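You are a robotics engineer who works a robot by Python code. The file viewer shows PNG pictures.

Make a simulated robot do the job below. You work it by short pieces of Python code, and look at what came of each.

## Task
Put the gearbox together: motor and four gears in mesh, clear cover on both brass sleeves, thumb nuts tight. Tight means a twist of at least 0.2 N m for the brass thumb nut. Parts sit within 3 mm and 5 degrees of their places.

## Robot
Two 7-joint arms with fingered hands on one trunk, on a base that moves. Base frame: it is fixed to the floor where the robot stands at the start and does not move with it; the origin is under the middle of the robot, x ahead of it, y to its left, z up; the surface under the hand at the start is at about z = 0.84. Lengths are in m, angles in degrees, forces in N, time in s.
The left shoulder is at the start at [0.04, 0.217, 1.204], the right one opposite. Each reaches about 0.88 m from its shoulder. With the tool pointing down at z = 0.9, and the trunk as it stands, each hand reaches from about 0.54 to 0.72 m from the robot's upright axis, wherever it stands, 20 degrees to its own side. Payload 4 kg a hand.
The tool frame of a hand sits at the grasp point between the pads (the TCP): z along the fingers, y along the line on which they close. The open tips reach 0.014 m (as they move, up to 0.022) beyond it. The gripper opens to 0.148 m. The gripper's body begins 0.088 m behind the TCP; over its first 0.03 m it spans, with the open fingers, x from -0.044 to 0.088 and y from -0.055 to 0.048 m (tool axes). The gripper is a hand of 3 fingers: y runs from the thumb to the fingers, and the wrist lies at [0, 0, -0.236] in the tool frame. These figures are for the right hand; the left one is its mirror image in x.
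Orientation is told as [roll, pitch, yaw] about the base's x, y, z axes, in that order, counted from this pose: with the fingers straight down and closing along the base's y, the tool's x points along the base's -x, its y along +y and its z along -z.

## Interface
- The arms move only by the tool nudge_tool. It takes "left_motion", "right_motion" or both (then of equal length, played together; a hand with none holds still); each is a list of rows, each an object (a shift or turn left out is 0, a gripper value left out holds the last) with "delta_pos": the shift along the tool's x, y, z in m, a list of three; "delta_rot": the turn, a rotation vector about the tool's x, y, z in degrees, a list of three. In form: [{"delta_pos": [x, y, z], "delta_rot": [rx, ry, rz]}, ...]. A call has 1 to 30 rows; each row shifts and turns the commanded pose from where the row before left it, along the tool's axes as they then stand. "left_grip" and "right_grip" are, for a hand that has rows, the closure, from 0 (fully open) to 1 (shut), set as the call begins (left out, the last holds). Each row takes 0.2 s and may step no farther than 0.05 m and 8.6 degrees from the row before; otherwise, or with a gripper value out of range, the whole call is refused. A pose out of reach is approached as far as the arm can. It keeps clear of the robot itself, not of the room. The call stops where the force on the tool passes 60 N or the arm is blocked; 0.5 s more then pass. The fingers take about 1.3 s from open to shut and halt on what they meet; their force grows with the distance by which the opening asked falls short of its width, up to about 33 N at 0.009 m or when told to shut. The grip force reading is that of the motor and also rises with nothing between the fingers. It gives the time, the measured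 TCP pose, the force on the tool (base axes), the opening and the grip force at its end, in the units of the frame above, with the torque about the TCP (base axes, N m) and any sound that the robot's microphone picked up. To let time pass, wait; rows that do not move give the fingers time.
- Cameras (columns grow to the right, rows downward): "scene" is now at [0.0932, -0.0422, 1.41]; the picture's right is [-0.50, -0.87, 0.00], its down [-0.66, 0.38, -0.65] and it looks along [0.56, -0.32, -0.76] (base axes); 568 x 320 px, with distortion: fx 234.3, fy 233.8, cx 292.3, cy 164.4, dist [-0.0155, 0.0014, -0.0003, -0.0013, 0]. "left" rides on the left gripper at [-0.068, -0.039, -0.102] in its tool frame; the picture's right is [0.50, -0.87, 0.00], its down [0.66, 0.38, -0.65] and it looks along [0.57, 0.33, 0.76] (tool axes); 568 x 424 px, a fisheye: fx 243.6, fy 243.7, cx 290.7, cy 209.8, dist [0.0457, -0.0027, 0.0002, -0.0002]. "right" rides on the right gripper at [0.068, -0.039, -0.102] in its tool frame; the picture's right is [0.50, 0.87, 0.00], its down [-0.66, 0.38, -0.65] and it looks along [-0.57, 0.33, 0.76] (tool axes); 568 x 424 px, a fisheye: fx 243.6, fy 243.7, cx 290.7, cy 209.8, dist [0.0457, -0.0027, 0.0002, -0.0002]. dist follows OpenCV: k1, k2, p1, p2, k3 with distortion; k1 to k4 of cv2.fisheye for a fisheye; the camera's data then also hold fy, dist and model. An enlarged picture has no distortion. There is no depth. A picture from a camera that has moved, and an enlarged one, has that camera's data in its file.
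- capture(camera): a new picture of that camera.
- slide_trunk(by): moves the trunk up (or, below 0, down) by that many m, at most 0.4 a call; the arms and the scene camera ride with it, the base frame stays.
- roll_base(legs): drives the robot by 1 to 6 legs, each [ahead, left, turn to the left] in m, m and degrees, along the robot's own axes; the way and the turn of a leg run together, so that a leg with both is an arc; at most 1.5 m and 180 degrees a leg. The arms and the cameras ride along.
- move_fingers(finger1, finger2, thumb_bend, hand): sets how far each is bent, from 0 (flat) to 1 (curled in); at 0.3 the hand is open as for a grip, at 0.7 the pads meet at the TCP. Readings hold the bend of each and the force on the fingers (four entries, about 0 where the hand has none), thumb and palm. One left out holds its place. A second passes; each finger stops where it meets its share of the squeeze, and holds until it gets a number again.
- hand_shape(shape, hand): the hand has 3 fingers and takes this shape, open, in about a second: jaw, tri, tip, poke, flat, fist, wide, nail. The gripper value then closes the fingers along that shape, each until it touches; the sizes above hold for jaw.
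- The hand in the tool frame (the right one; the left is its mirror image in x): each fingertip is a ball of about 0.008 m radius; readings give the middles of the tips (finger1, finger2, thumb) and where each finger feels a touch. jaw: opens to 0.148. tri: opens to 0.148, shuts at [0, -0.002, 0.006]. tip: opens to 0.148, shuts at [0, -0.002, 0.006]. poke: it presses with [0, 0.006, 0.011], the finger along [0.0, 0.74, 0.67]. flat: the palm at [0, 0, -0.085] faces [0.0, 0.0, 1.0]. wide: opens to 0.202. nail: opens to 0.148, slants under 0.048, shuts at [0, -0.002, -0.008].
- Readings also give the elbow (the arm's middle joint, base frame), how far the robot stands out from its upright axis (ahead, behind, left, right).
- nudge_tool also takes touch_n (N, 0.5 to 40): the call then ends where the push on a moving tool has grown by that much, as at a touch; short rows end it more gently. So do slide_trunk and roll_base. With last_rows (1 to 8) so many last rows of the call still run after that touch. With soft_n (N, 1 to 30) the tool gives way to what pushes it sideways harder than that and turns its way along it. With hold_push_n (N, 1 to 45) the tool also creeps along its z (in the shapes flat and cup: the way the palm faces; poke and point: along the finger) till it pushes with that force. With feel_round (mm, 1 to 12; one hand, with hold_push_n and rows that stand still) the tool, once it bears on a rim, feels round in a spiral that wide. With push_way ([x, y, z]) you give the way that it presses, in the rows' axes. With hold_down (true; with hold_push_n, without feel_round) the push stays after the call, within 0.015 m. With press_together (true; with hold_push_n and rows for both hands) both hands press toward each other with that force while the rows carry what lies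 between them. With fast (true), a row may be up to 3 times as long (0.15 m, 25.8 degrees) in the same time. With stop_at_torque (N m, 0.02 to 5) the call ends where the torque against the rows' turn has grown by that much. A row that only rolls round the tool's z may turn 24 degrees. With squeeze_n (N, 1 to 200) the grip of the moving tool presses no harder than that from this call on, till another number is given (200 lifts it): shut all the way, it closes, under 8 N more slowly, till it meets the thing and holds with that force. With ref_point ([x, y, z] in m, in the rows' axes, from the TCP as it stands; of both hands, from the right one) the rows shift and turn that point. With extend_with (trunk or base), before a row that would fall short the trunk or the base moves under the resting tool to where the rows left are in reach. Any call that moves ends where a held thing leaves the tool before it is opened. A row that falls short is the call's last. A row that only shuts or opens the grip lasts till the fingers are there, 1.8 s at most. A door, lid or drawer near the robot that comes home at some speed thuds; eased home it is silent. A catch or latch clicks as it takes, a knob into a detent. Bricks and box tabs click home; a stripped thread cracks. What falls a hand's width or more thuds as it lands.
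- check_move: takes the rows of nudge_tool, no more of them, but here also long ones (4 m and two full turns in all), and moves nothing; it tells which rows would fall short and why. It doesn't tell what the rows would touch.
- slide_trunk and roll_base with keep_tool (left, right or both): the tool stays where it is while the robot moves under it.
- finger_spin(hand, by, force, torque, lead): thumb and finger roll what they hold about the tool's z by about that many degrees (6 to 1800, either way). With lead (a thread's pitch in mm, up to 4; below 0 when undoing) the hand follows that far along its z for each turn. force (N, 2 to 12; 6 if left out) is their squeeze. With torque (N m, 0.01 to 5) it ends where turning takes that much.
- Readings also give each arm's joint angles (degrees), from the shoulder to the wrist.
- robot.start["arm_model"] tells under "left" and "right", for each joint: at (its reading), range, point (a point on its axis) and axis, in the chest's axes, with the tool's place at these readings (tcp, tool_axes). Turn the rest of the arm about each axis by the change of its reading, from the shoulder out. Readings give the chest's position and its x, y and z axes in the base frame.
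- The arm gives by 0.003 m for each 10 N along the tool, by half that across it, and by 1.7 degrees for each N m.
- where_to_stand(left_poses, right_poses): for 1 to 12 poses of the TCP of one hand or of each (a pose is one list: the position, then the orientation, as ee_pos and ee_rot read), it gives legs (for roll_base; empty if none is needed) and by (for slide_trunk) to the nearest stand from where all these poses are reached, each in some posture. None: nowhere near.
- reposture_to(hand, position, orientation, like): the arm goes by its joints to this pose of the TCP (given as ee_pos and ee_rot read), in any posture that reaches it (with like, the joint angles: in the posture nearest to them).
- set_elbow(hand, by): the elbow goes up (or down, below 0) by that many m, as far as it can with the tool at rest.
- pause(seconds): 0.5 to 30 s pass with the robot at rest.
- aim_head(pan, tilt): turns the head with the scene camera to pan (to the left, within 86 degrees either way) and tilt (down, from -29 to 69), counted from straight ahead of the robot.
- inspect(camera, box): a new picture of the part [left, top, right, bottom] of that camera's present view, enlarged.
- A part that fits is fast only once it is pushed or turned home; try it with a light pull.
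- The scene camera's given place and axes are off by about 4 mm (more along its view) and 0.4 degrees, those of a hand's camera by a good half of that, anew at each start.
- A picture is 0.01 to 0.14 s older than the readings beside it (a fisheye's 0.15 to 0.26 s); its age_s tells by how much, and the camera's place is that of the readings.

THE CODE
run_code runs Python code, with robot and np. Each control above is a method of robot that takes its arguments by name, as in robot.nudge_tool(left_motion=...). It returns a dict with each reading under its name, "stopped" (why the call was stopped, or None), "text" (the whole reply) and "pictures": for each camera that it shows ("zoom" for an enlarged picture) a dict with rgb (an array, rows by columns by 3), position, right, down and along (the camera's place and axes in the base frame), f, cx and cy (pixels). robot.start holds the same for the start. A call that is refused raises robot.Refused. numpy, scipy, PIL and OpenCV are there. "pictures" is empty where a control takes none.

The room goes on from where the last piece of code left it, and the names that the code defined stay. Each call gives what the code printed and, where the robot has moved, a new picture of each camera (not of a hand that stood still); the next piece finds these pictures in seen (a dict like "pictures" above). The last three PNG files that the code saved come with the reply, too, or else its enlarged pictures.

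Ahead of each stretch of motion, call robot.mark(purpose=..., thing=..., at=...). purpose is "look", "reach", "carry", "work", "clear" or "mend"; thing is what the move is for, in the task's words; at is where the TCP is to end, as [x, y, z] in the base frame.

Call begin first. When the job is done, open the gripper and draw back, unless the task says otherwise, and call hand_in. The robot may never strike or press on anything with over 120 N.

Request:
begin()

```text
The code runs in /workdir/runs/start0.
clock: 0.0
left_ee_pos: [0.4447, -0.0902, 1.1149]
left_ee_rot: [0.0, 0.1, 0.0]
left_contact_force: [-1.4, -0.1, 0.1]
left_moment: [0.02, 0.03, 0.01]
left_width: 0.1481
left_finger_force: 0.1
left_shape: jaw
left_bend: [0.3, 0.3, 0.3]
left_finger forces: [0.0, 0.0, 0.1, 0.0, 0.1, 0.1]
left_fingertips: [[-0.0709, 0.0417, 0.0061], [0.0706, 0.0406, 0.0058], [0.0001, -0.0817, 0.0052]]
left_joint angles: [109.3, -0.1, -88.3, 83.6, -109.1, 114.7, -43.4]
left_elbow: [0.3821, 0.1856, 1.326]
right_ee_pos: [0.3362, -0.401, 1.2018]
right_ee_rot: [0.1, -0.1, -0.1]
right_contact_force: [-0.4, 0.7, 0.1]
right_moment: [0.0, 0.0, 0.0]
right_width: 0.148
right_finger_force: 0.1
right_shape: jaw
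right_bend: [0.3, 0.3, 0.3]
right_finger forces: [0.0, 0.0, 0.0, 0.1, 0.0, 0.1]
right_fingertips: [[0.0717, 0.0402, 0.006], [-0.0715, 0.0412, 0.0058], [0.0003, -0.0821, 0.0058]]
right_joint angles: [-5.9, 120.1, 27.9, 111.8, -94.4, 117.9, 83.1]
right_elbow: [0.0888, -0.524, 1.3947]
trunk travel left (down, up): [-0.375, 0.131]
robot x, y, heading: [-0.0005, -0.005, 0.0]
stands out: [0.538, 0.276, 0.276, 0.609]
chest position: [0.0048, -0.0022, 1.2039]
chest axes: [[1.0, 0.0, -0.0037], [0.0, 1.0, 0.0022], [0.0037, -0.0022, 1.0]]
head pan, tilt: [-29.9, 49.3]
at 0 s; pictures: scene, right, left
```

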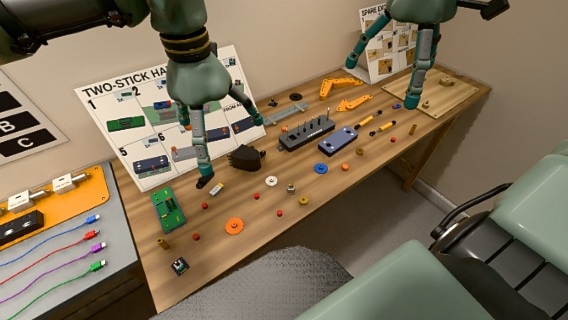

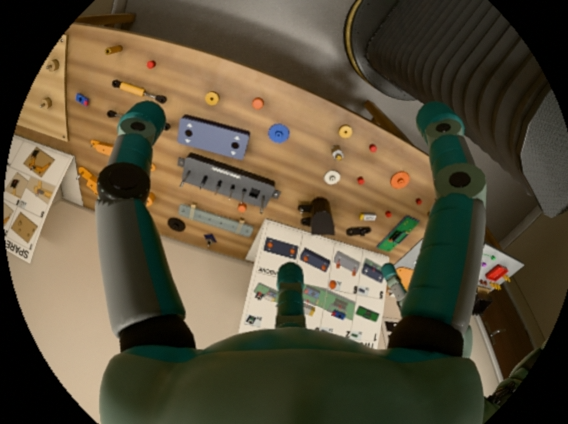

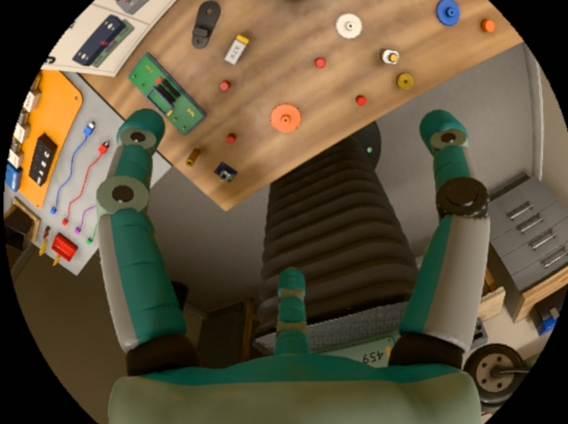

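```python
print(robot.start.keys())
print(robot.start['arm_model'])
for k,v in robot.start['pictures'].items(): print(k,{a:b for a,b in v.items() if a!='rgb'})
from PIL import Image
def sv(p,n): Image.fromarray(p['rgb']).save(n)
r=robot.inspect(camera='scene',box=[260,80,400,180]); print(r['text']); sv(r['pictures']['zoom'],'a.png')
r=robot.inspect(camera='scene',box=[190,140,330,240]); sv(r['pictures']['zoom'],'b.png')
r=robot.inspect(camera='scene',box=[340,0,500,150]); sv(r['pictures']['zoom'],'c.png')
```

```text
dict_keys(['stopped', 'text', 'clock', 'left_ee_pos', 'left_ee_rot', 'left_contact_force', 'left_moment', 'left_width', 'left_finger_force', 'left_shape', 'left_bend', 'left_finger forces', 'left_fingertips', 'left_joint angles', 'left_elbow', 'right_ee_pos', 'right_ee_rot', 'right_contact_force', 'right_moment', 'right_width', 'right_finger_force', 'right_shape', 'right_bend', 'right_finger forces', 'right_fingertips', 'right_joint angles', 'right_elbow', 'trunk travel left (down, up)', 'robot x, y, heading', 'stands out', 'chest position', 'chest axes', 'head pan, tilt', 'pictures', 'arm_model'])
{'left': {'at': [109.3, -0.07, -88.25, 83.58, -109.11, 114.66, -43.36], 'range': [[-66.0, 170.0], [-23.0, 147.0], [-147.0, 147.0], [2.0, 144.0], [-164.0, 164.0], [-164.0, 164.0], [-172.0, 172.0]], 'point': [[0.0355, 0.149, 0.0006], [0.0355, 0.2192, 0.0005], [0.1388, 0.2191, 0.0371], [0.3795, 0.1889, 0.1234], [0.416, 0.104, 0.1393], [0.4338, -0.0836, 0.152], [0.4342, -0.0839, 0.097]], 'axis': [[0.0, -1.0, 0.0022], [-0.334, 0.0021, 0.9426], [-0.9426, 0.0005, -0.334], [0.3338, -0.0325, -0.9421], [-0.094, 0.9933, -0.0676], [0.6258, 0.597, 0.502], [-0.0071, 0.0043, 1.0]], 'slides': [False, False, False, False, False, False, False], 'tcp': [0.4354, -0.0847, -0.0836], 'tool_axes':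 [[-1.0, -0.0005, -0.0071], [-0.0005, 1.0, -0.0043], [0.0071, -0.0043, -1.0]]}, 'right': {'at': [-5.93, 120.05, 27.86, 111.77, -94.38, 117.94, 83.14], 'range': [[-66.0, 170.0], [-23.0, 147.0], [-147.0, 147.0], [2.0, 144.0], [-164.0, 164.0], [-164.0, 164.0], [-172.0, 172.0]], 'point': [[0.0355, -0.1438, 0.0013], [0.0355, -0.2139, 0.0014], [0.041, -0.3087, 0.0562], [0.0814, -0.5226, 0.1936], [0.1674, -0.4962, 0.2204], [0.3252, -0.3945, 0.2404], [0.3257, -0.3947, 0.1854]], 'axis': [[0.0, -1.0, 0.0022], [-0.995, 0.0002, 0.0996], [0.0499, -0.8645, 0.5002], [-0.3887, 0.4445, 0.807], [0.8359, 0.5386, 0.1059], [0.1092, 0.858, -0.502], [0.0076, -0.0031, -1.0]], 'slides': [False, False, False, False, False, False, False], 'tcp': [0.327, -0.3952, 0.0048], 'tool_axes': [[-1.0, 0.0022, -0.0076], [0.0022, 1.0, -0.003], [0.0076, -0.0031, -1.0]]}}
scene {'position': array([ 0.0932, -0.0422,  1.41  ]), 'right': array([-0.4979, -0.8672,  0.    ]), 'down': array([-0.66  ,  0.379 , -0.6486]), 'along': array([ 0.5625, -0.323 , -0.7611]), 'f': 234.3, 'cx': 292.3, 'cy': 164.4, 'fy': 233.8, 'dist': array([-0.0155,  0.0014, -0.0003, -0.0013,  0.    ]), 'model': 'radial', 'age_s': 0.019}
right {'position': array([ 0.268 , -0.4397,  1.306 ]), 'right': array([-4.975e-01,  8.674e-01,  7.000e-04]), 'down': array([0.6561, 0.3757, 0.6544]), 'along': array([ 0.5675,  0.3261, -0.7561]), 'f': 243.6, 'cx': 290.7, 'cy': 209.8, 'fy': 243.7, 'dist': array([ 0.0457, -0.0027,  0.0002, -0.0002]), 'model': 'fisheye', 'age_s': 0.174}
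left {'position': array([ 0.5114, -0.1292,  1.2176]), 'right': array([-0.4986, -0.8669, -0.    ]), 'down': array([-0.6557,  0.3771,  0.6542]), 'along': array([-0.567 ,  0.3261, -0.7565]), 'f': 243.6, 'cx': 290.7, 'cy': 209.8, 'fy': 243.7, 'dist': array([ 0.0457, -0.0027,  0.0002, -0.0002]), 'model': 'fisheye', 'age_s': 0.189}
3.17 times; it has an f, cx and cy of its own
at 0 s; pictures: a.png, b.png, c.png
```

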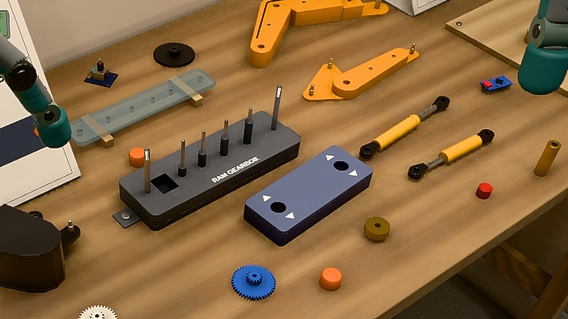

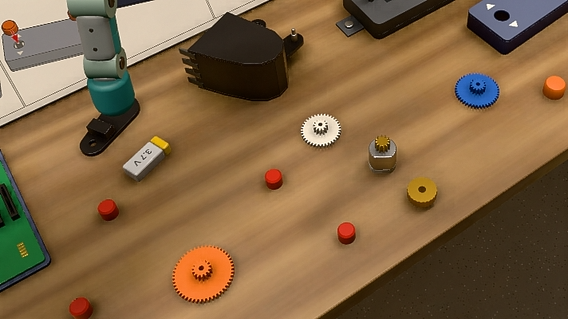

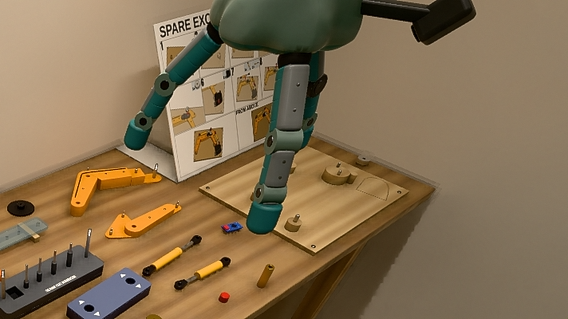

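```python
def zoom(cam,box,n,scale=2):
    r=robot.inspect(camera=cam,box=box); p=r['pictures']['zoom']
    im=Image.fromarray(p['rgb']); im=im.resize((im.width*scale,im.height*scale),Image.LANCZOS); im.save(n); return p
z1=zoom('scene',[260,85,355,160],'a.png')
z2=zoom('right',[160,120,300,260],'b.png')
z3=zoom('scene',[70,40,280,200],'c.png')
```

```text
at 0 s; pictures: a.png, b.png, c.png
```

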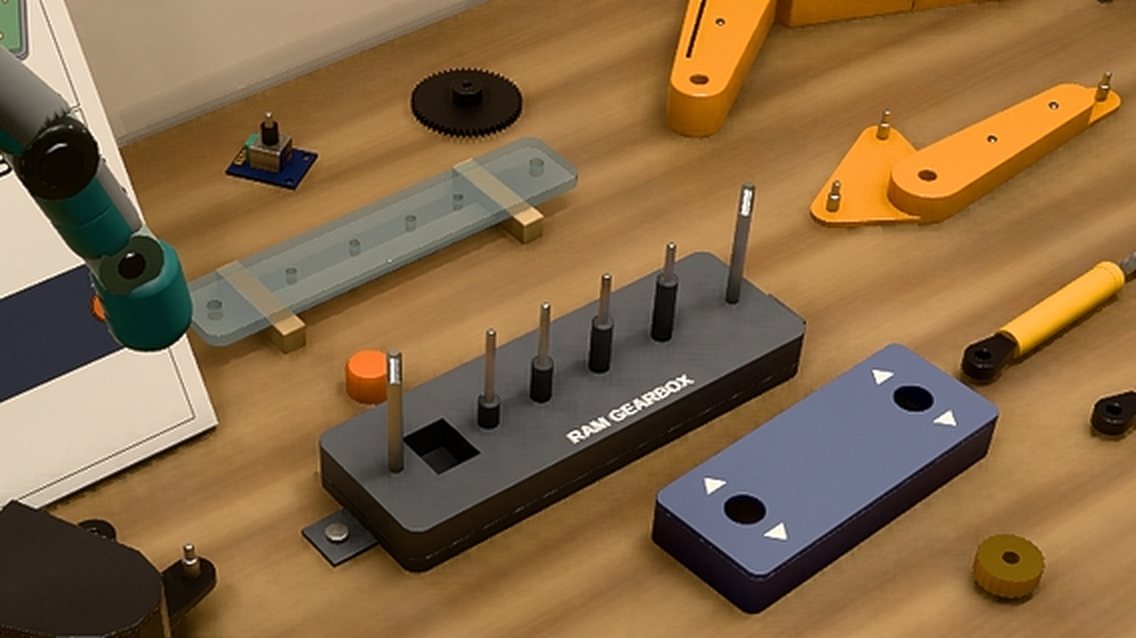

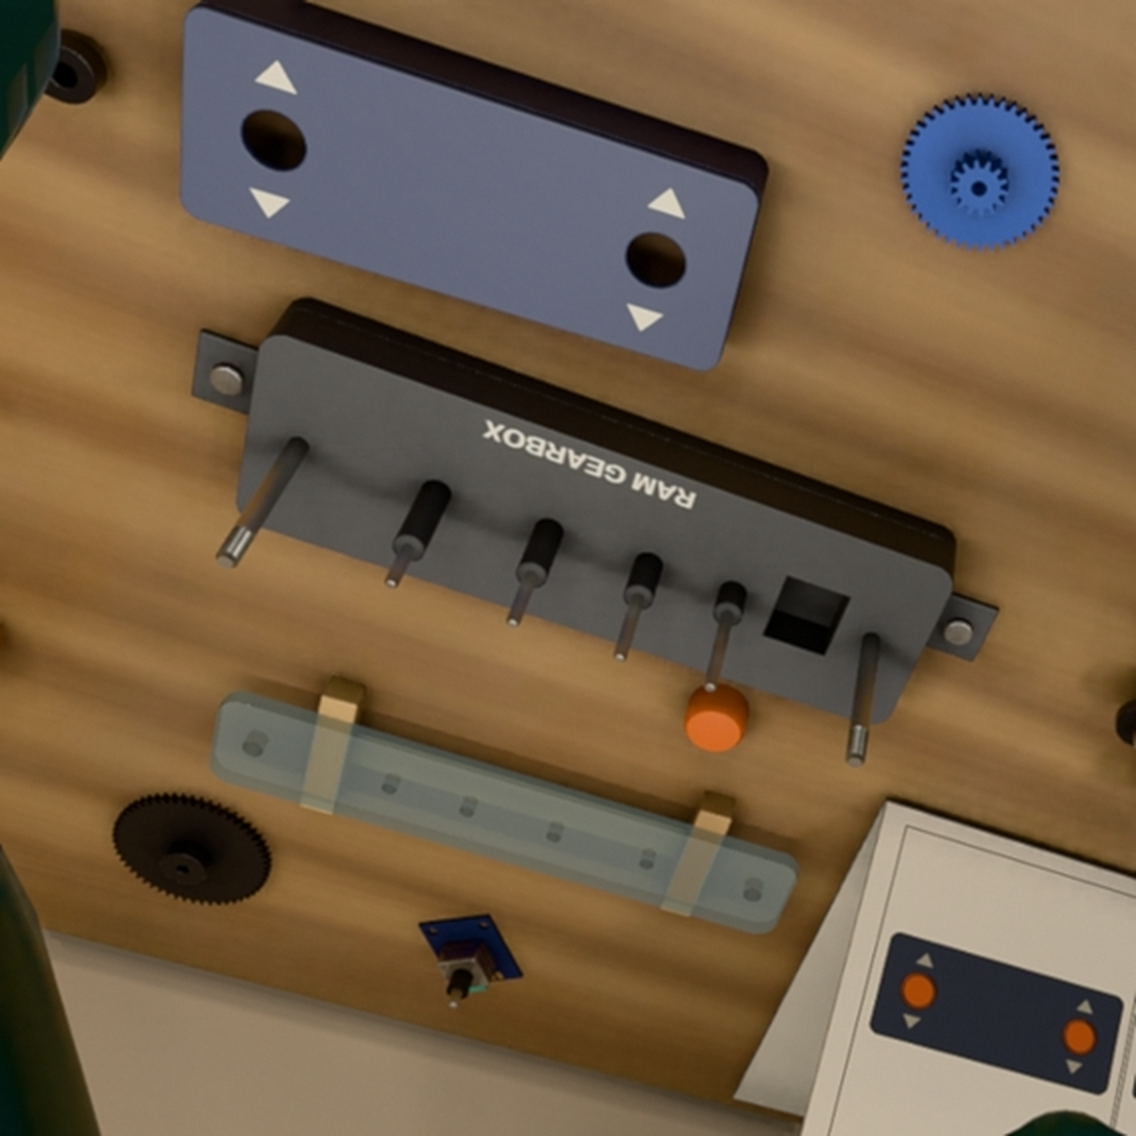

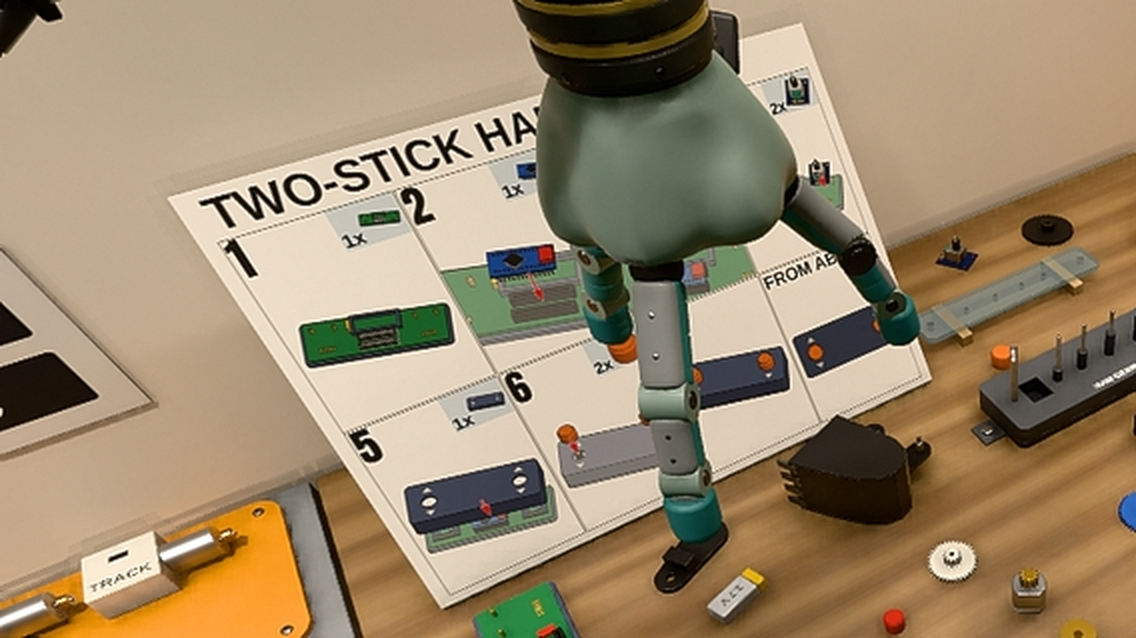

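```python
print({a:b for a,b in z1.items() if a!='rgb'}, z1['rgb'].shape)
print({a:b for a,b in z2.items() if a!='rgb'}, z2['rgb'].shape)
z4=zoom('left',[320,0,430,110],'a.png')
z5=zoom('left',[175,90,315,190],'b.png')
z6=zoom('right',[80,30,230,130],'c.png')
print({a:b for a,b in z4.items() if a!='rgb'}, z4['rgb'].shape)
```

```text
{'position': array([ 0.0932, -0.0422,  1.41  ]), 'right': array([-0.4979, -0.8672,  0.    ]), 'down': array([-0.66  ,  0.379 , -0.6486]), 'along': array([ 0.5625, -0.323 , -0.7611]), 'f': 991.9, 'cx': 219.0, 'cy': 337.7, 'age_s': 0.019} (319, 568, 3)
{'position': array([ 0.268 , -0.4397,  1.306 ]), 'right': array([-4.975e-01,  8.674e-01,  7.000e-04]), 'down': array([0.6561, 0.3757, 0.6544]), 'along': array([ 0.5675,  0.3261, -0.7561]), 'f': 870.6, 'cx': 533.1, 'cy': 367.7, 'age_s': 0.174} (568, 568, 3)
{'position': array([ 0.5114, -0.1292,  1.2176]), 'right': array([-0.4986, -0.8669, -0.    ]), 'down': array([-0.6557,  0.3771,  0.6542]), 'along': array([-0.567 ,  0.3261, -0.7565]), 'f': 675.3, 'cx': -44.6, 'cy': 859.9, 'age_s': 0.189} (568, 568, 3)
at 0 s; pictures: a.png, b.png, c.png
```

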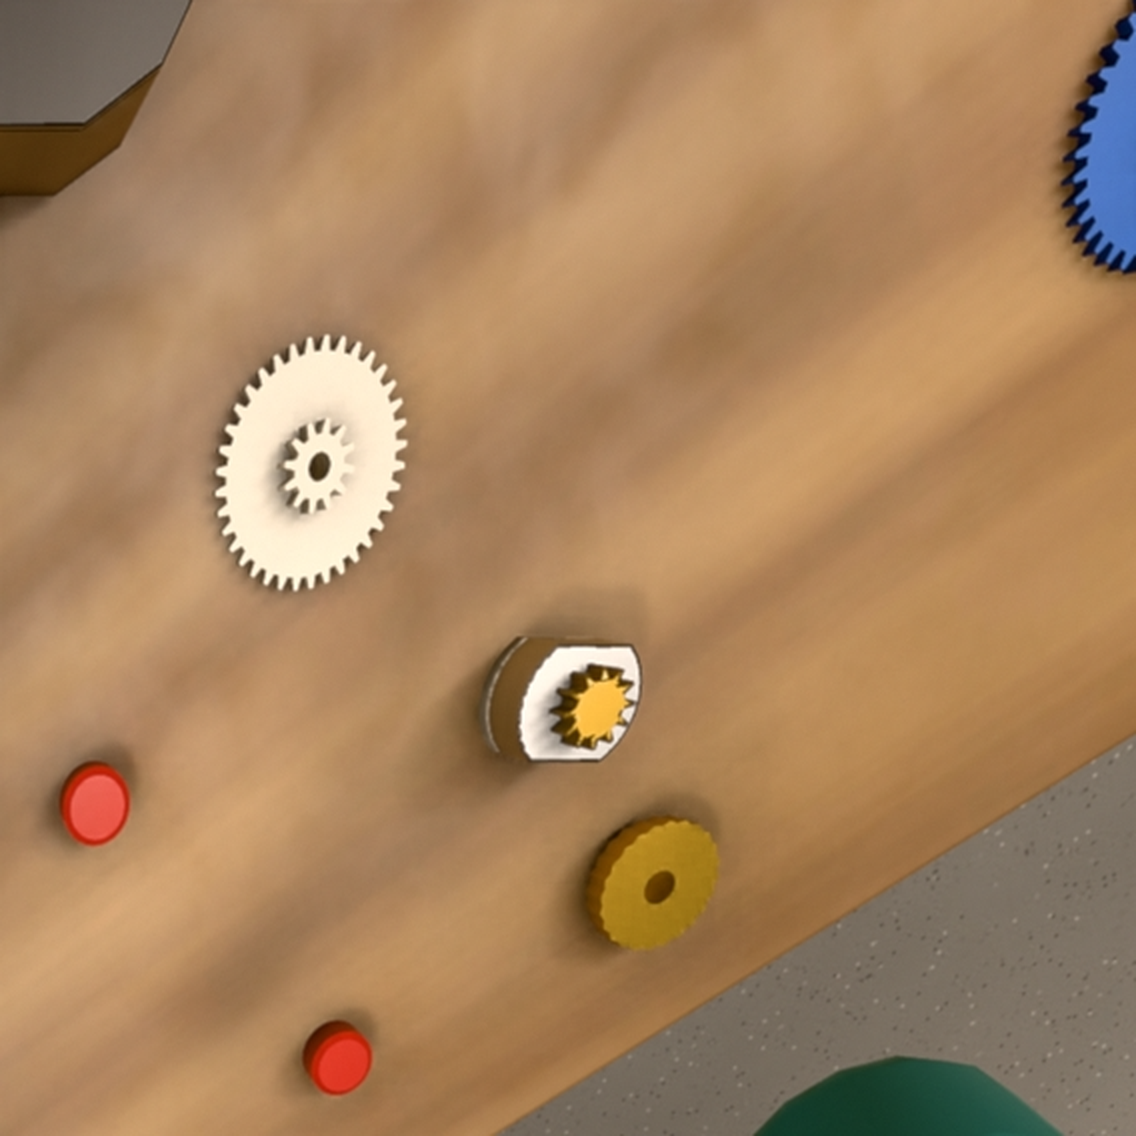

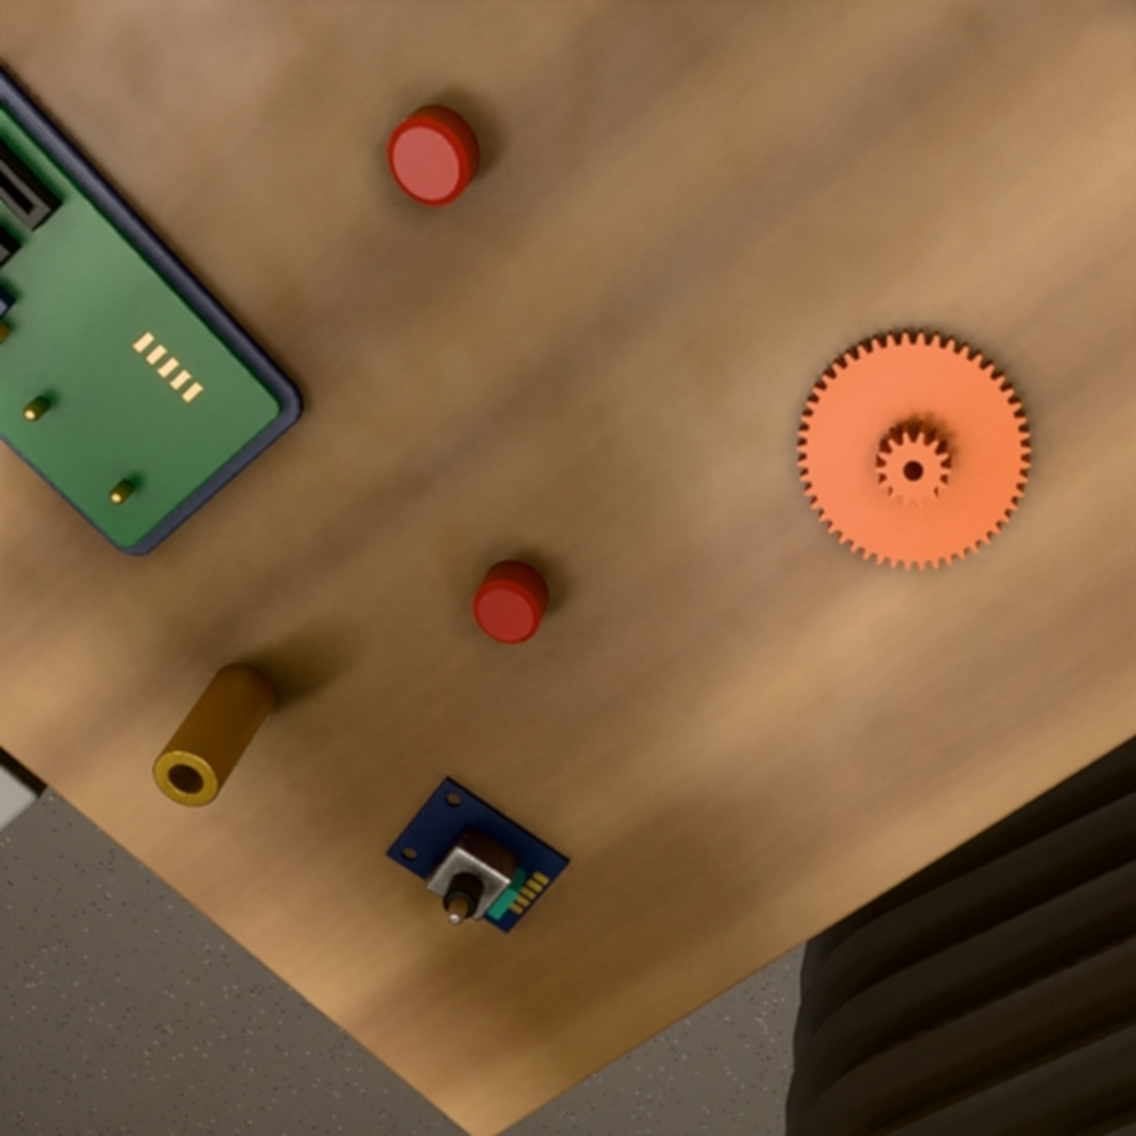

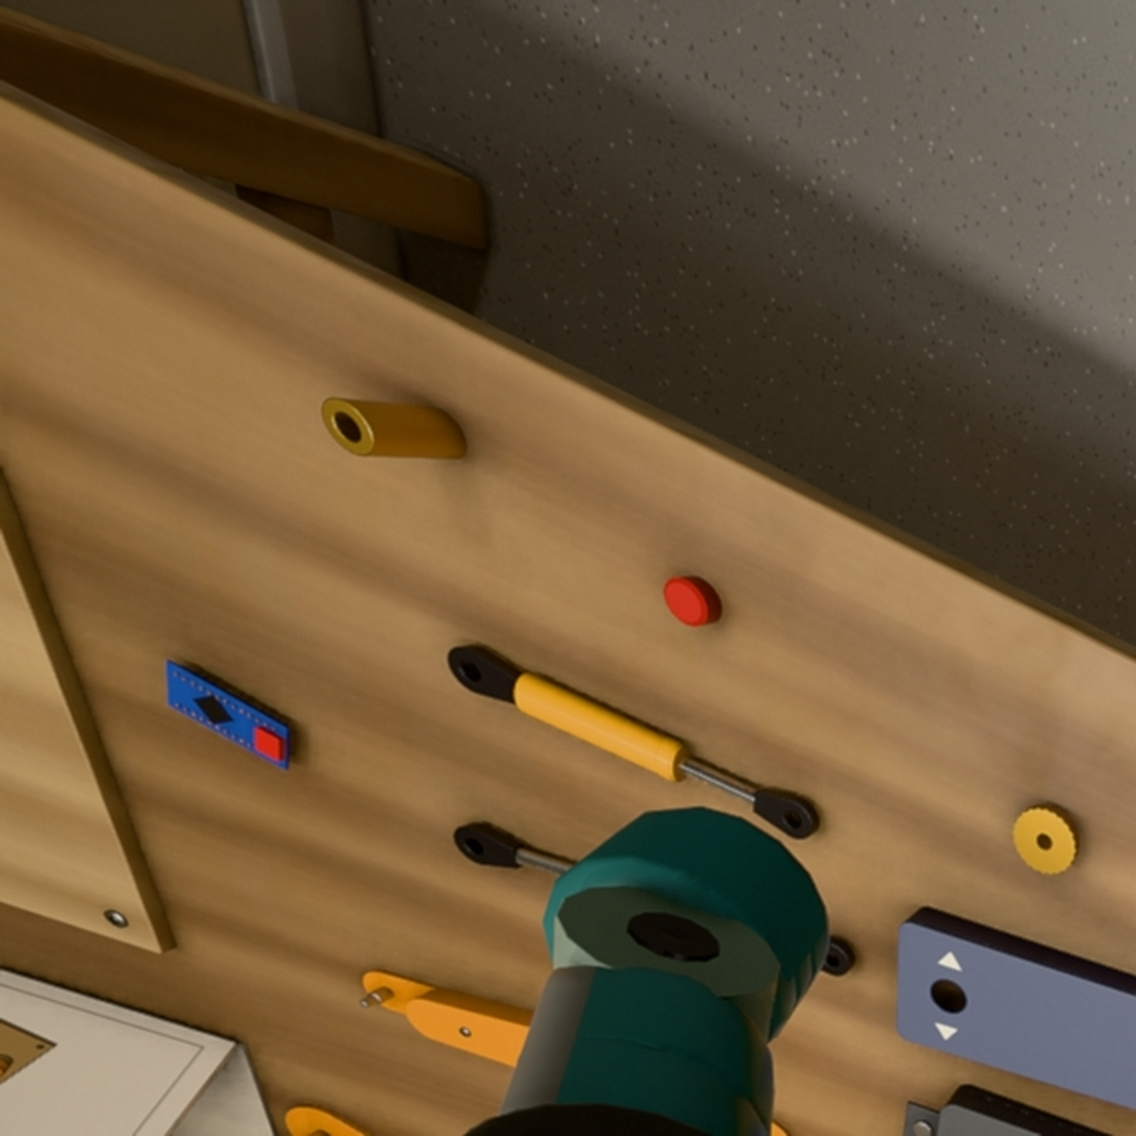

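```python
import cv2, numpy as np
from scipy.spatial.transform import Rotation as Rot
from scipy.optimize import least_squares
from PIL import ImageDraw
np.set_printoptions(precision=4,suppress=True,linewidth=150)
def camR(p):
    M=np.stack([p['right'],p['down'],p['along']],1); U,S,Vt=np.linalg.svd(M); return U@Vt
def ray(p,u,v,s=1):
    u=(u+.5)/s-.5; v=(v+.5)/s-.5
    fy=p.get('fy',p['f']); K=np.array([[p['f'],0,p['cx']],[0,fy,p['cy']],[0,0,1.]])
    m=p.get('model')
    if m=='fisheye':
        x=(u-p['cx'])/p['f']; y=(v-p['cy'])/fy; td=np.hypot(x,y); k=p['dist']; t=td
        for i in range(30): t=td/(1+k[0]*t**2+k[1]*t**4+k[2]*t**6+k[3]*t**8)
        d=np.array([x/td*np.sin(t),y/td*np.sin(t),np.cos(t)])
    elif m=='radial':
        x,y=cv2.undistortPoints(np.array([[[u,v]]],float),K,np.array(p['dist'],float))[0,0]; d=np.array([x,y,1])
    else: d=np.array([(u-p['cx'])/p['f'],(v-p['cy'])/fy,1])
    d=camR(p)@d
    return np.array(p['position'],float),d/np.linalg.norm(d)
def proj(p,X,s=1):
    c=camR(p).T@(np.array(X,float)-p['position']); fy=p.get('fy',p['f']); m=p.get('model')
    if m=='fisheye':
        r=np.hypot(c[0],c[1]); t=np.arctan2(r,c[2]); k=p['dist']; td=t*(1+k[0]*t**2+k[1]*t**4+k[2]*t**6+k[3]*t**8); x,y=c[0]/r*td,c[1]/r*td
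    elif m=='radial':
        x,y=c[0]/c[2],c[1]/c[2]; k1,k2,p1,p2,k3=p['dist']; r2=x*x+y*y; g=1+k1*r2+k2*r2**2+k3*r2**3
        x,y=x*g+2*p1*x*y+p2*(r2+2*x*x), y*g+p1*(r2+2*y*y)+2*p2*x*y
    else: x,y=c[0]/c[2],c[1]/c[2]
    return (np.array([p['f']*x+p['cx'],fy*y+p['cy']])+.5)*s-.5
def onz(p,u,v,z,s=1):
    o,d=ray(p,u,v,s); return o+d*(z-o[2])/d[2]
def tri(*rs):
    A=np.zeros((3,3));b=np.zeros(3)
    for o,d in rs:
        M=np.eye(3)-np.outer(d,d);A+=M;b+=M@o
    X=np.linalg.solve(A,b)
    return X,[round(1000*np.linalg.norm(np.cross(X-o,d)),1) for o,d in rs]
S0=robot.start['pictures']
pairs={'postA top':((395,355),(856,759)),'postA bot':((396,468),(871,637)),'postB top':((748,186),(227,559)),'postB bot':((733,300),(299,444)),
's1':((490,330),(710,686)),'s2':((545,305),(620,656)),'s3':((606,276),(513,622)),'s4':((671,244),(391,582)),
'black':((466,86),(183,868)),'covA':((214,305),(752,893)),'covB':((537,162),(253,748)),'screwA':((336,530),(958,632))}
for k,(a,b) in pairs.items(): print(k,*tri(ray(z1,*a,2),ray(z2,*b,2)))
zs=zoom('scene',[215,150,345,245],'a.png')
zr=zoom('right',[315,115,420,200],'b.png')
```

```text
postA top [ 0.6071 -0.3194  0.9111] [np.float64(2.3), np.float64(2.3)]
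postA bot [ 0.608  -0.3197  0.8504] [np.float64(2.8), np.float64(2.8)]
postB top [ 0.6309 -0.5027  0.9072] [np.float64(3.0), np.float64(3.0)]
postB bot [ 0.6296 -0.5025  0.8479] [np.float64(3.0), np.float64(3.0)]
s1 [ 0.614  -0.3665  0.8983] [np.float64(2.9), np.float64(2.9)]
s2 [ 0.6172 -0.3942  0.8975] [np.float64(2.9), np.float64(2.9)]
s3 [ 0.6212 -0.426   0.8969] [np.float64(2.8), np.float64(2.8)]
s4 [ 0.6255 -0.4613  0.8964] [np.float64(3.1), np.float64(3.1)]
black [ 0.8558 -0.4973  0.831 ] [np.float64(2.1), np.float64(2.1)]
covA [ 0.7477 -0.3039  0.8427] [np.float64(2.4), np.float64(2.4)]
covB [ 0.7702 -0.4871  0.8402] [np.float64(2.6), np.float64(2.6)]
screwA [ 0.6049 -0.2899  0.8322] [np.float64(3.0), np.float64(3.0)]
at 0 s; pictures: a.png, b.png
```

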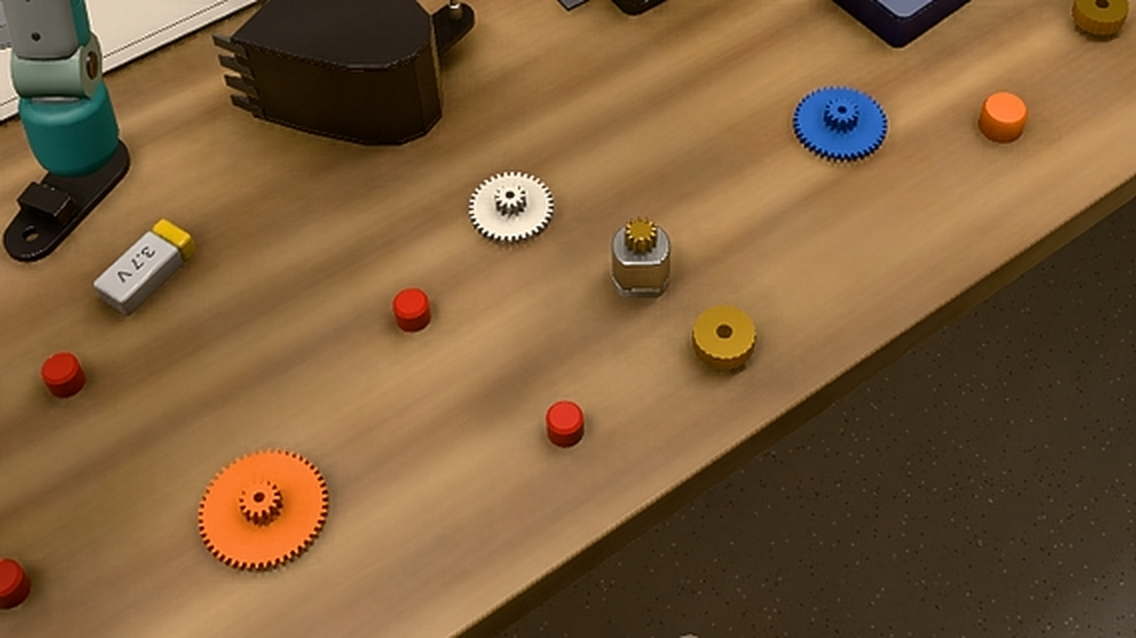

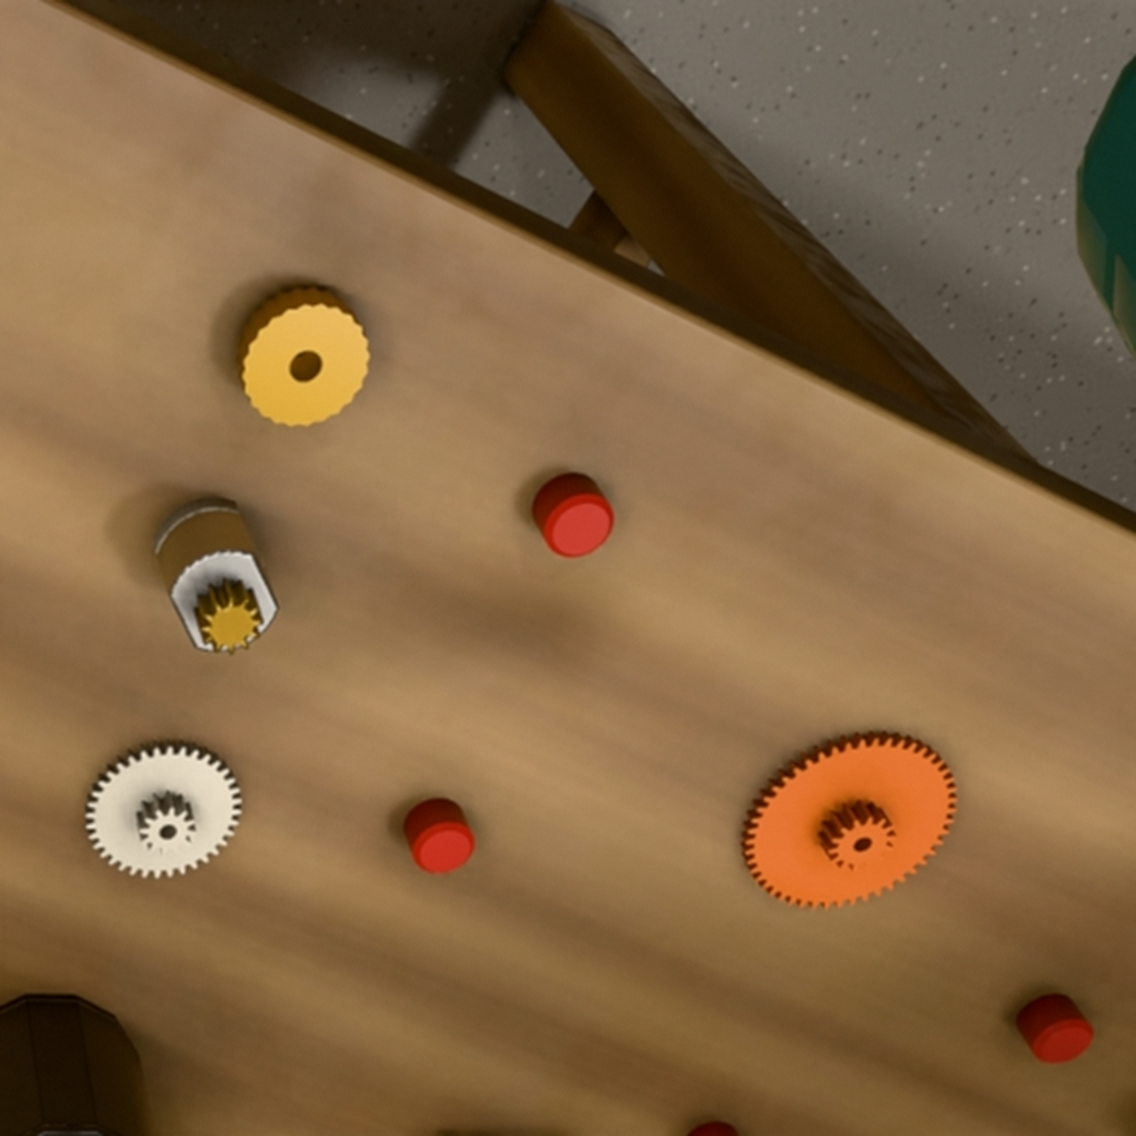

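```python
def f(X): return np.round(X,4).tolist()
def tri(*rs):
    A=np.zeros((3,3));b=np.zeros(3)
    for o,d in rs:
        M=np.eye(3)-np.outer(d,d);A+=M;b+=M@o
    X=np.linalg.solve(A,b)
    return X,[round(float(1000*np.linalg.norm(np.cross(X-o,d))),1) for o,d in rs]
obs={'white':[(zs,510,195),(zr,168,831),(z4,319,465)],
'motor':[(zs,641,230),(zr,231,627),(z4,602,709)],
'nut1':[(zs,724,331),(zr,305,366),(z4,659,887)],
'orange':[(zs,258,497),(zr,862,844),(z5,913,470)],
'red':[(zs,411,302),(zr,443,848),(z4,97,807)]}
for k,o in obs.items():
    rs=[ray(p,u,v,2) for p,u,v in o]
    print(k,'all',*tri(*rs),'RL',*tri(rs[1],rs[2]),'SL',*tri(rs[0],rs[2]),'SR',*tri(rs[0],rs[1]))
print('blue',*tri(ray(zs,842,109,2),ray(z2,978,188,2)))
print('nut2',*tri(ray(z1,1011,557,2),ray(z6,1044,841,2)))
za=zoom('scene',[130,215,200,285],'a.png')
zb=zoom('scene',[380,100,440,150],'b.png')
zc=zoom('left',[425,0,500,50],'c.png')
```

```text
white all [ 0.485  -0.2025  0.8505] [6.4, 2.6, 4.4] RL [ 0.4829 -0.2061  0.8524] [0.6, 0.6] SL [ 0.4833 -0.1999  0.8574] [4.8, 4.8] SR [ 0.4913 -0.1996  0.8415] [2.5, 2.5]
motor all [ 0.4237 -0.2349  0.8763] [6.4, 3.0, 4.4] RL [ 0.4219 -0.2385  0.8781] [0.8, 0.8] SL [ 0.423  -0.2317  0.8826] [4.7, 4.7] SR [ 0.4291 -0.2326  0.867 ] [2.5, 2.5]
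nut1 all [ 0.3765 -0.2474  0.8527] [6.3, 3.2, 4.0] RL [ 0.3746 -0.2508  0.854 ] [0.8, 0.8] SL [ 0.3765 -0.2441  0.859 ] [4.4, 4.4] SR [ 0.3807 -0.2456  0.8435] [3.0, 3.0]
orange all [ 0.4031 -0.0529  0.8505] [5.9, 2.6, 4.4] RL [ 0.4017 -0.0574  0.8531] [1.1, 1.1] SL [ 0.4023 -0.0522  0.8548] [4.8, 4.8] SR [ 0.4077 -0.0483  0.843 ] [2.4, 2.4]
red all [ 0.4554 -0.1408  0.85  ] [6.1, 2.7, 4.3] RL [ 0.4536 -0.1445  0.852 ] [1.0, 1.0] SL [ 0.4542 -0.1391  0.8559] [4.6, 4.6] SR [ 0.461  -0.1372  0.8419] [2.5, 2.5]
blue [ 0.4584 -0.3593  0.8404] [3.3, 3.3]
nut2 [ 0.4503 -0.5125  0.8406] [4.0, 4.0]
at 0 s; pictures: a.png, b.png, c.png
```

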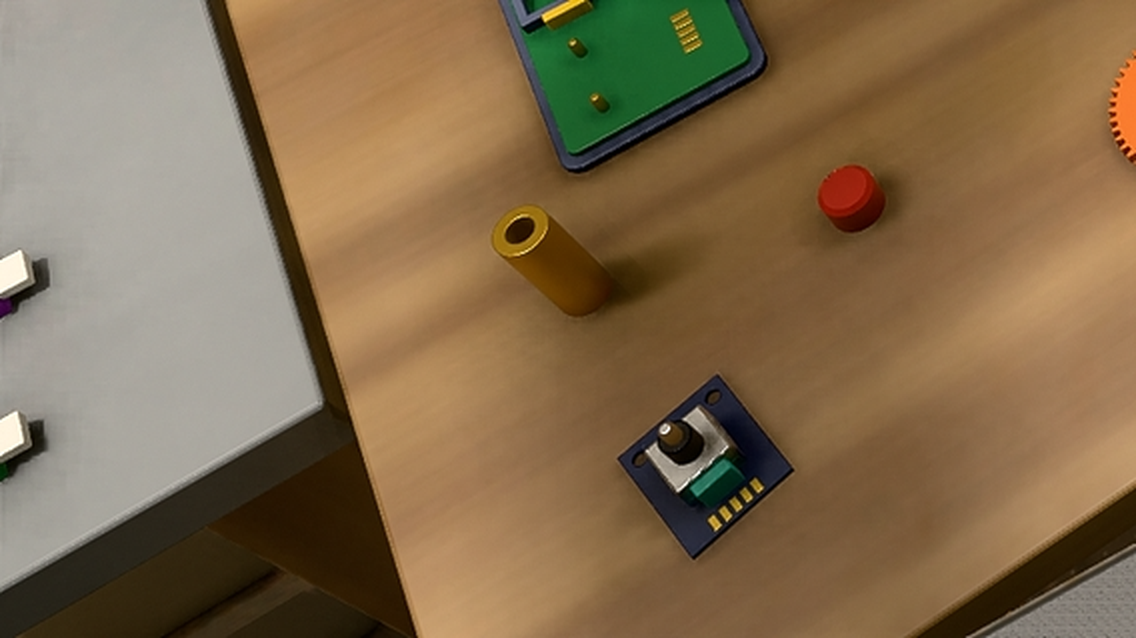

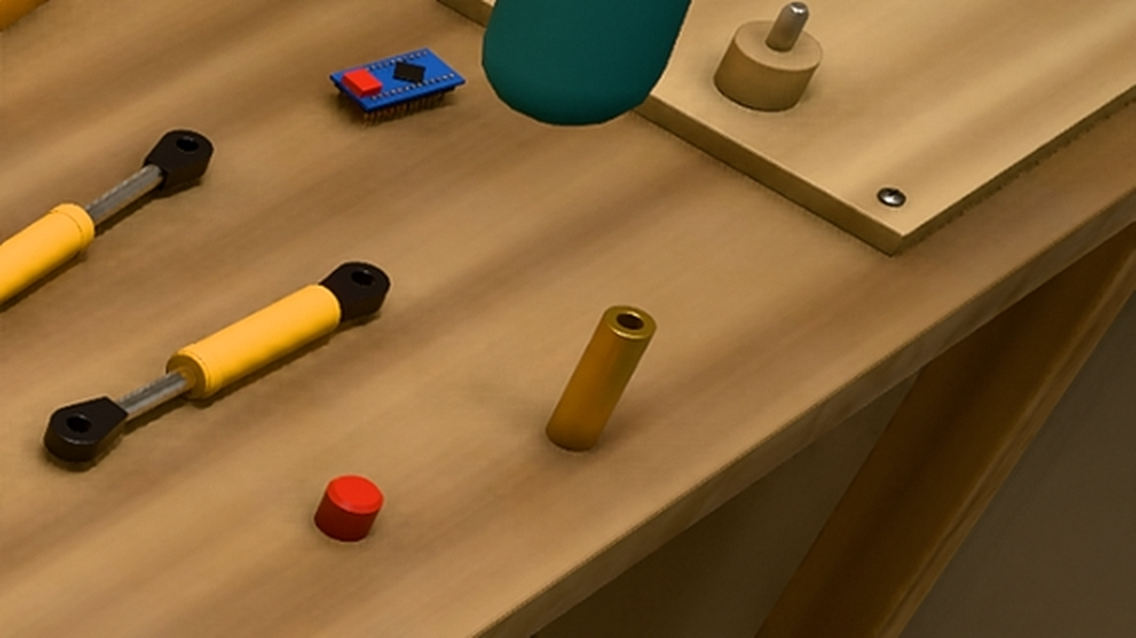

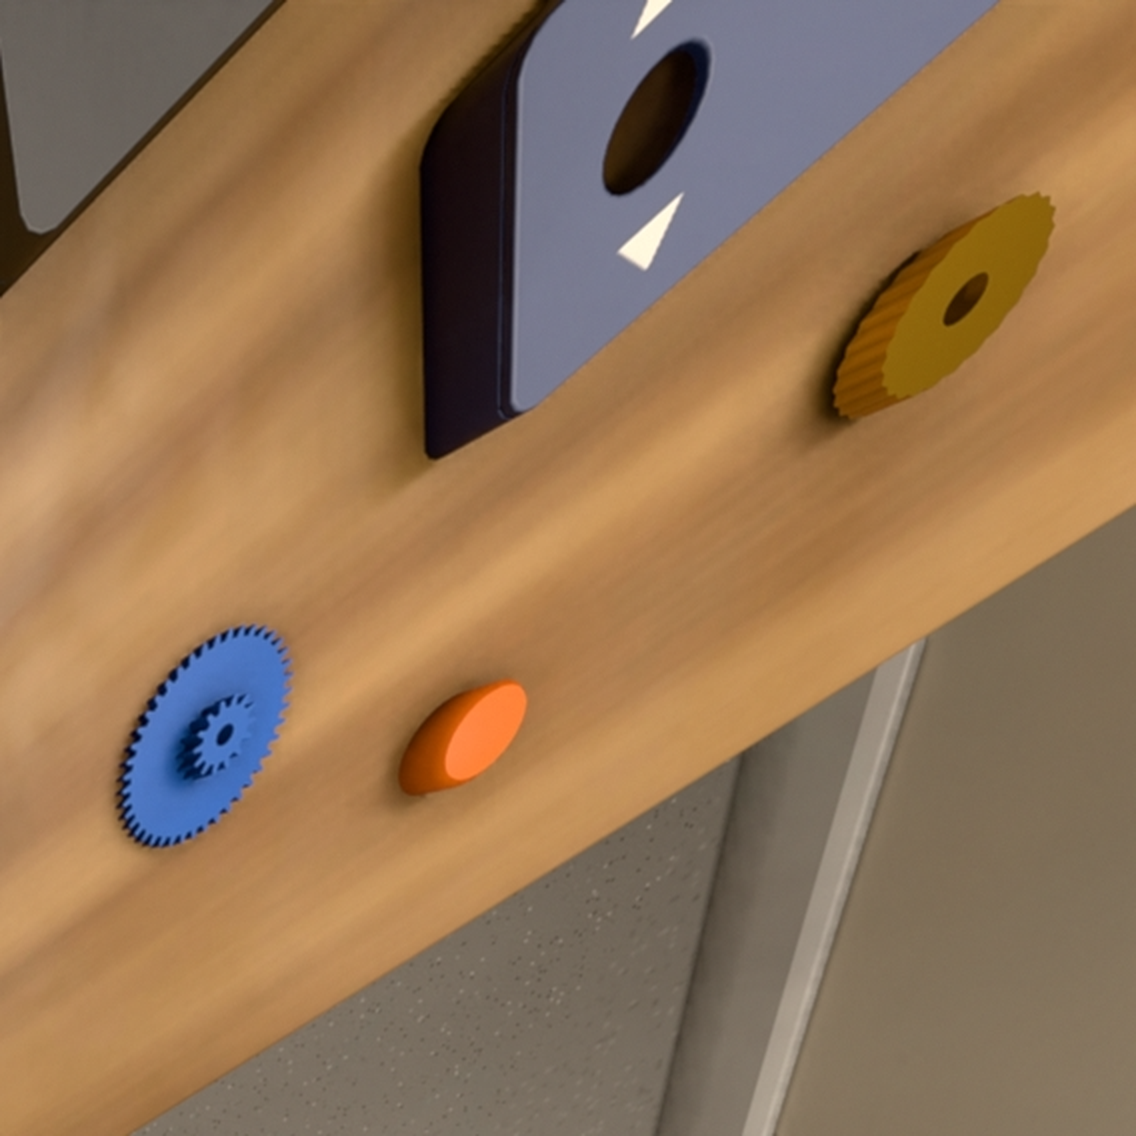

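```python
print('blue',*tri(ray(zc,225,734,2),ray(z2,978,188,2)))
print('nut2',*tri(ray(zc,965,299,2),ray(z6,1044,841,2)))
zt=0.84
def dia(p,pts,z):
    P=np.array([onz(p,u,v,z,2) for u,v in pts])[:,:2]
    A=np.c_[2*P,np.ones(len(P))]; s=np.linalg.lstsq(A,(P**2).sum(1),rcond=None)[0]; return f(s[:2]), round(2000*float(np.sqrt(s[2]+s[0]**2+s[1]**2)),1)
print('white',dia(z4,[(327,335),(407,443),(296,591),(216,490),(250,386),(380,541)],0.844))
print('white pin',dia(z4,[(328,418),(355,466),(309,514),(284,465)],0.852))
print('orange',dia(z5,[(797,452),(1031,452),(915,333),(915,570)],0.844))
print('blue',dia(z2,[(902,175),(1060,175),(980,98),(980,251)],0.844))
print('black',dia(z2,[(113,835),(272,860),(175,797),(215,905)],0.844))
print('blackhub',dia(z2,[(160,866),(205,872),(185,885),(180,852)],0.852), f(onz(z2,183,868,0.852,2)))
print('nut',dia(z4,[(668,820),(719,870),(645,950),(598,905)],0.853),dia(z4,[(662,870),(675,885),(655,904),(644,890)],0.853))
print('sleeve',dia(z5,[(153,772),(218,785),(180,750),(192,806)],0.885),dia(z5,[(168,775),(203,780),(184,763),(188,793)],0.885))
print('sleeve L top',*tri(ray(z5,185,778,2),ray(za,520,231,2)))
print('sleeve R top',*tri(ray(z6,347,426,2),ray(zb,630,321,2)))
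print('sleeve L bot',f(onz(z5,243,690,0.84,2)),'R bot',f(onz(z6,442,434,0.84,2)))
for z in (0.88,0.885,0.89): print(z,f(onz(z5,185,778,z,2)),f(onz(z6,347,426,z,2)))
print('motor corners',[f(onz(z4,u,v,0.868,2)) for u,v in [(557,647),(632,645),(600,760),(530,760)]])
print('pocket',[f(onz(z2,u,v,0.859,2)) for u,v in [(790,575),(851,594),(826,655),(763,635)]])
for k,(u,v) in {'A':(871,637),'B':(299,444),'s1':(731,594),'s2':(648,566),'s3':(548,533),'s4':(436,494)}.items(): print(k,f(onz(z2,u,v,0.859,2)))
for k,(u,v) in {'s1':(710,686),'s2':(620,656),'s3':(513,622),'s4':(391,582)}.items(): print(k,f(onz(z2,u,v,0.908,2)))
for k,(u,v) in {'A':(856,759),'B':(227,559)}.items(): print(k,f(onz(z2,u,v,0.919,2)))
for k,(u,v) in {'A':(752,893),'1':(646,862),'2':(554,835),'3':(467,809),'4':(389,787),'B':(253,748)}.items(): print('cov',k,f(onz(z2,u,v,0.854,2)))
zd=zoom('right',[175,195,260,245],'a.png')
ze=zoom('right',[235,175,285,220],'b.png')
zf=zoom('scene',[275,112,335,156],'c.png')
```

```text
blue [ 0.4496 -0.3624  0.8529] [0.4, 0.4]
nut2 [ 0.441  -0.5115  0.8542] [0.0, 0.0]
white ([0.4818, -0.206], 38.2)
white pin ([0.4821, -0.2058], 14.1)
orange ([0.4004, -0.0564], 50.0)
blue ([0.4503, -0.3619], 43.4)
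black ([0.8261, -0.494], 56.5)
blackhub ([0.8271, -0.4948], 16.8) [0.8267, -0.4947, 0.852]
nut ([0.3738, -0.2505], 26.5) ([0.3735, -0.2508], 6.9)
sleeve ([0.4321, 0.1076], 13.6) ([0.4321, 0.1075], 7.4)
sleeve L top [0.4325 0.1139 0.8823] [3.8, 3.8]
sleeve R top [ 0.4294 -0.7425  0.871 ] [4.9, 4.9]
sleeve L bot [0.4315, 0.1102, 0.84] R bot [0.4218, -0.7373, 0.84]
0.88 [0.431, 0.1112, 0.88] [0.4216, -0.7381, 0.88]
0.885 [0.4322, 0.1076, 0.885] [0.4198, -0.7346, 0.885]
0.89 [0.4334, 0.1041, 0.89] [0.418, -0.7311, 0.89]
motor corners [[0.4335, -0.2355, 0.868], [0.4263, -0.2487, 0.868], [0.4098, -0.2391, 0.868], [0.4172, -0.2263, 0.868]]
pocket [[0.5887, -0.3557, 0.859], [0.5858, -0.3359, 0.859], [0.6122, -0.3325, 0.859], [0.6148, -0.3536, 0.859]]
A [0.5982, -0.3229, 0.859]
B [0.6173, -0.5013, 0.859]
s1 [0.6048, -0.3689, 0.859]
s2 [0.6076, -0.3957, 0.859]
s3 [0.6112, -0.4269, 0.859]
s4 [0.6144, -0.461, 0.859]
s1 [0.6021, -0.369, 0.908]
s2 [0.6046, -0.396, 0.908]
s3 [0.608, -0.4269, 0.908]
s4 [0.6114, -0.4611, 0.908]
A [0.5975, -0.3226, 0.919]
B [0.6163, -0.501, 0.919]
cov A [0.7326, -0.308, 0.854]
cov 1 [0.7368, -0.3481, 0.854]
cov 2 [0.7403, -0.3818, 0.854]
cov 3 [0.7432, -0.413, 0.854]
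cov 4 [0.7465, -0.44, 0.854]
cov B [0.7516, -0.4858, 0.854]
at 0 s; pictures: a.png, b.png, c.png
```

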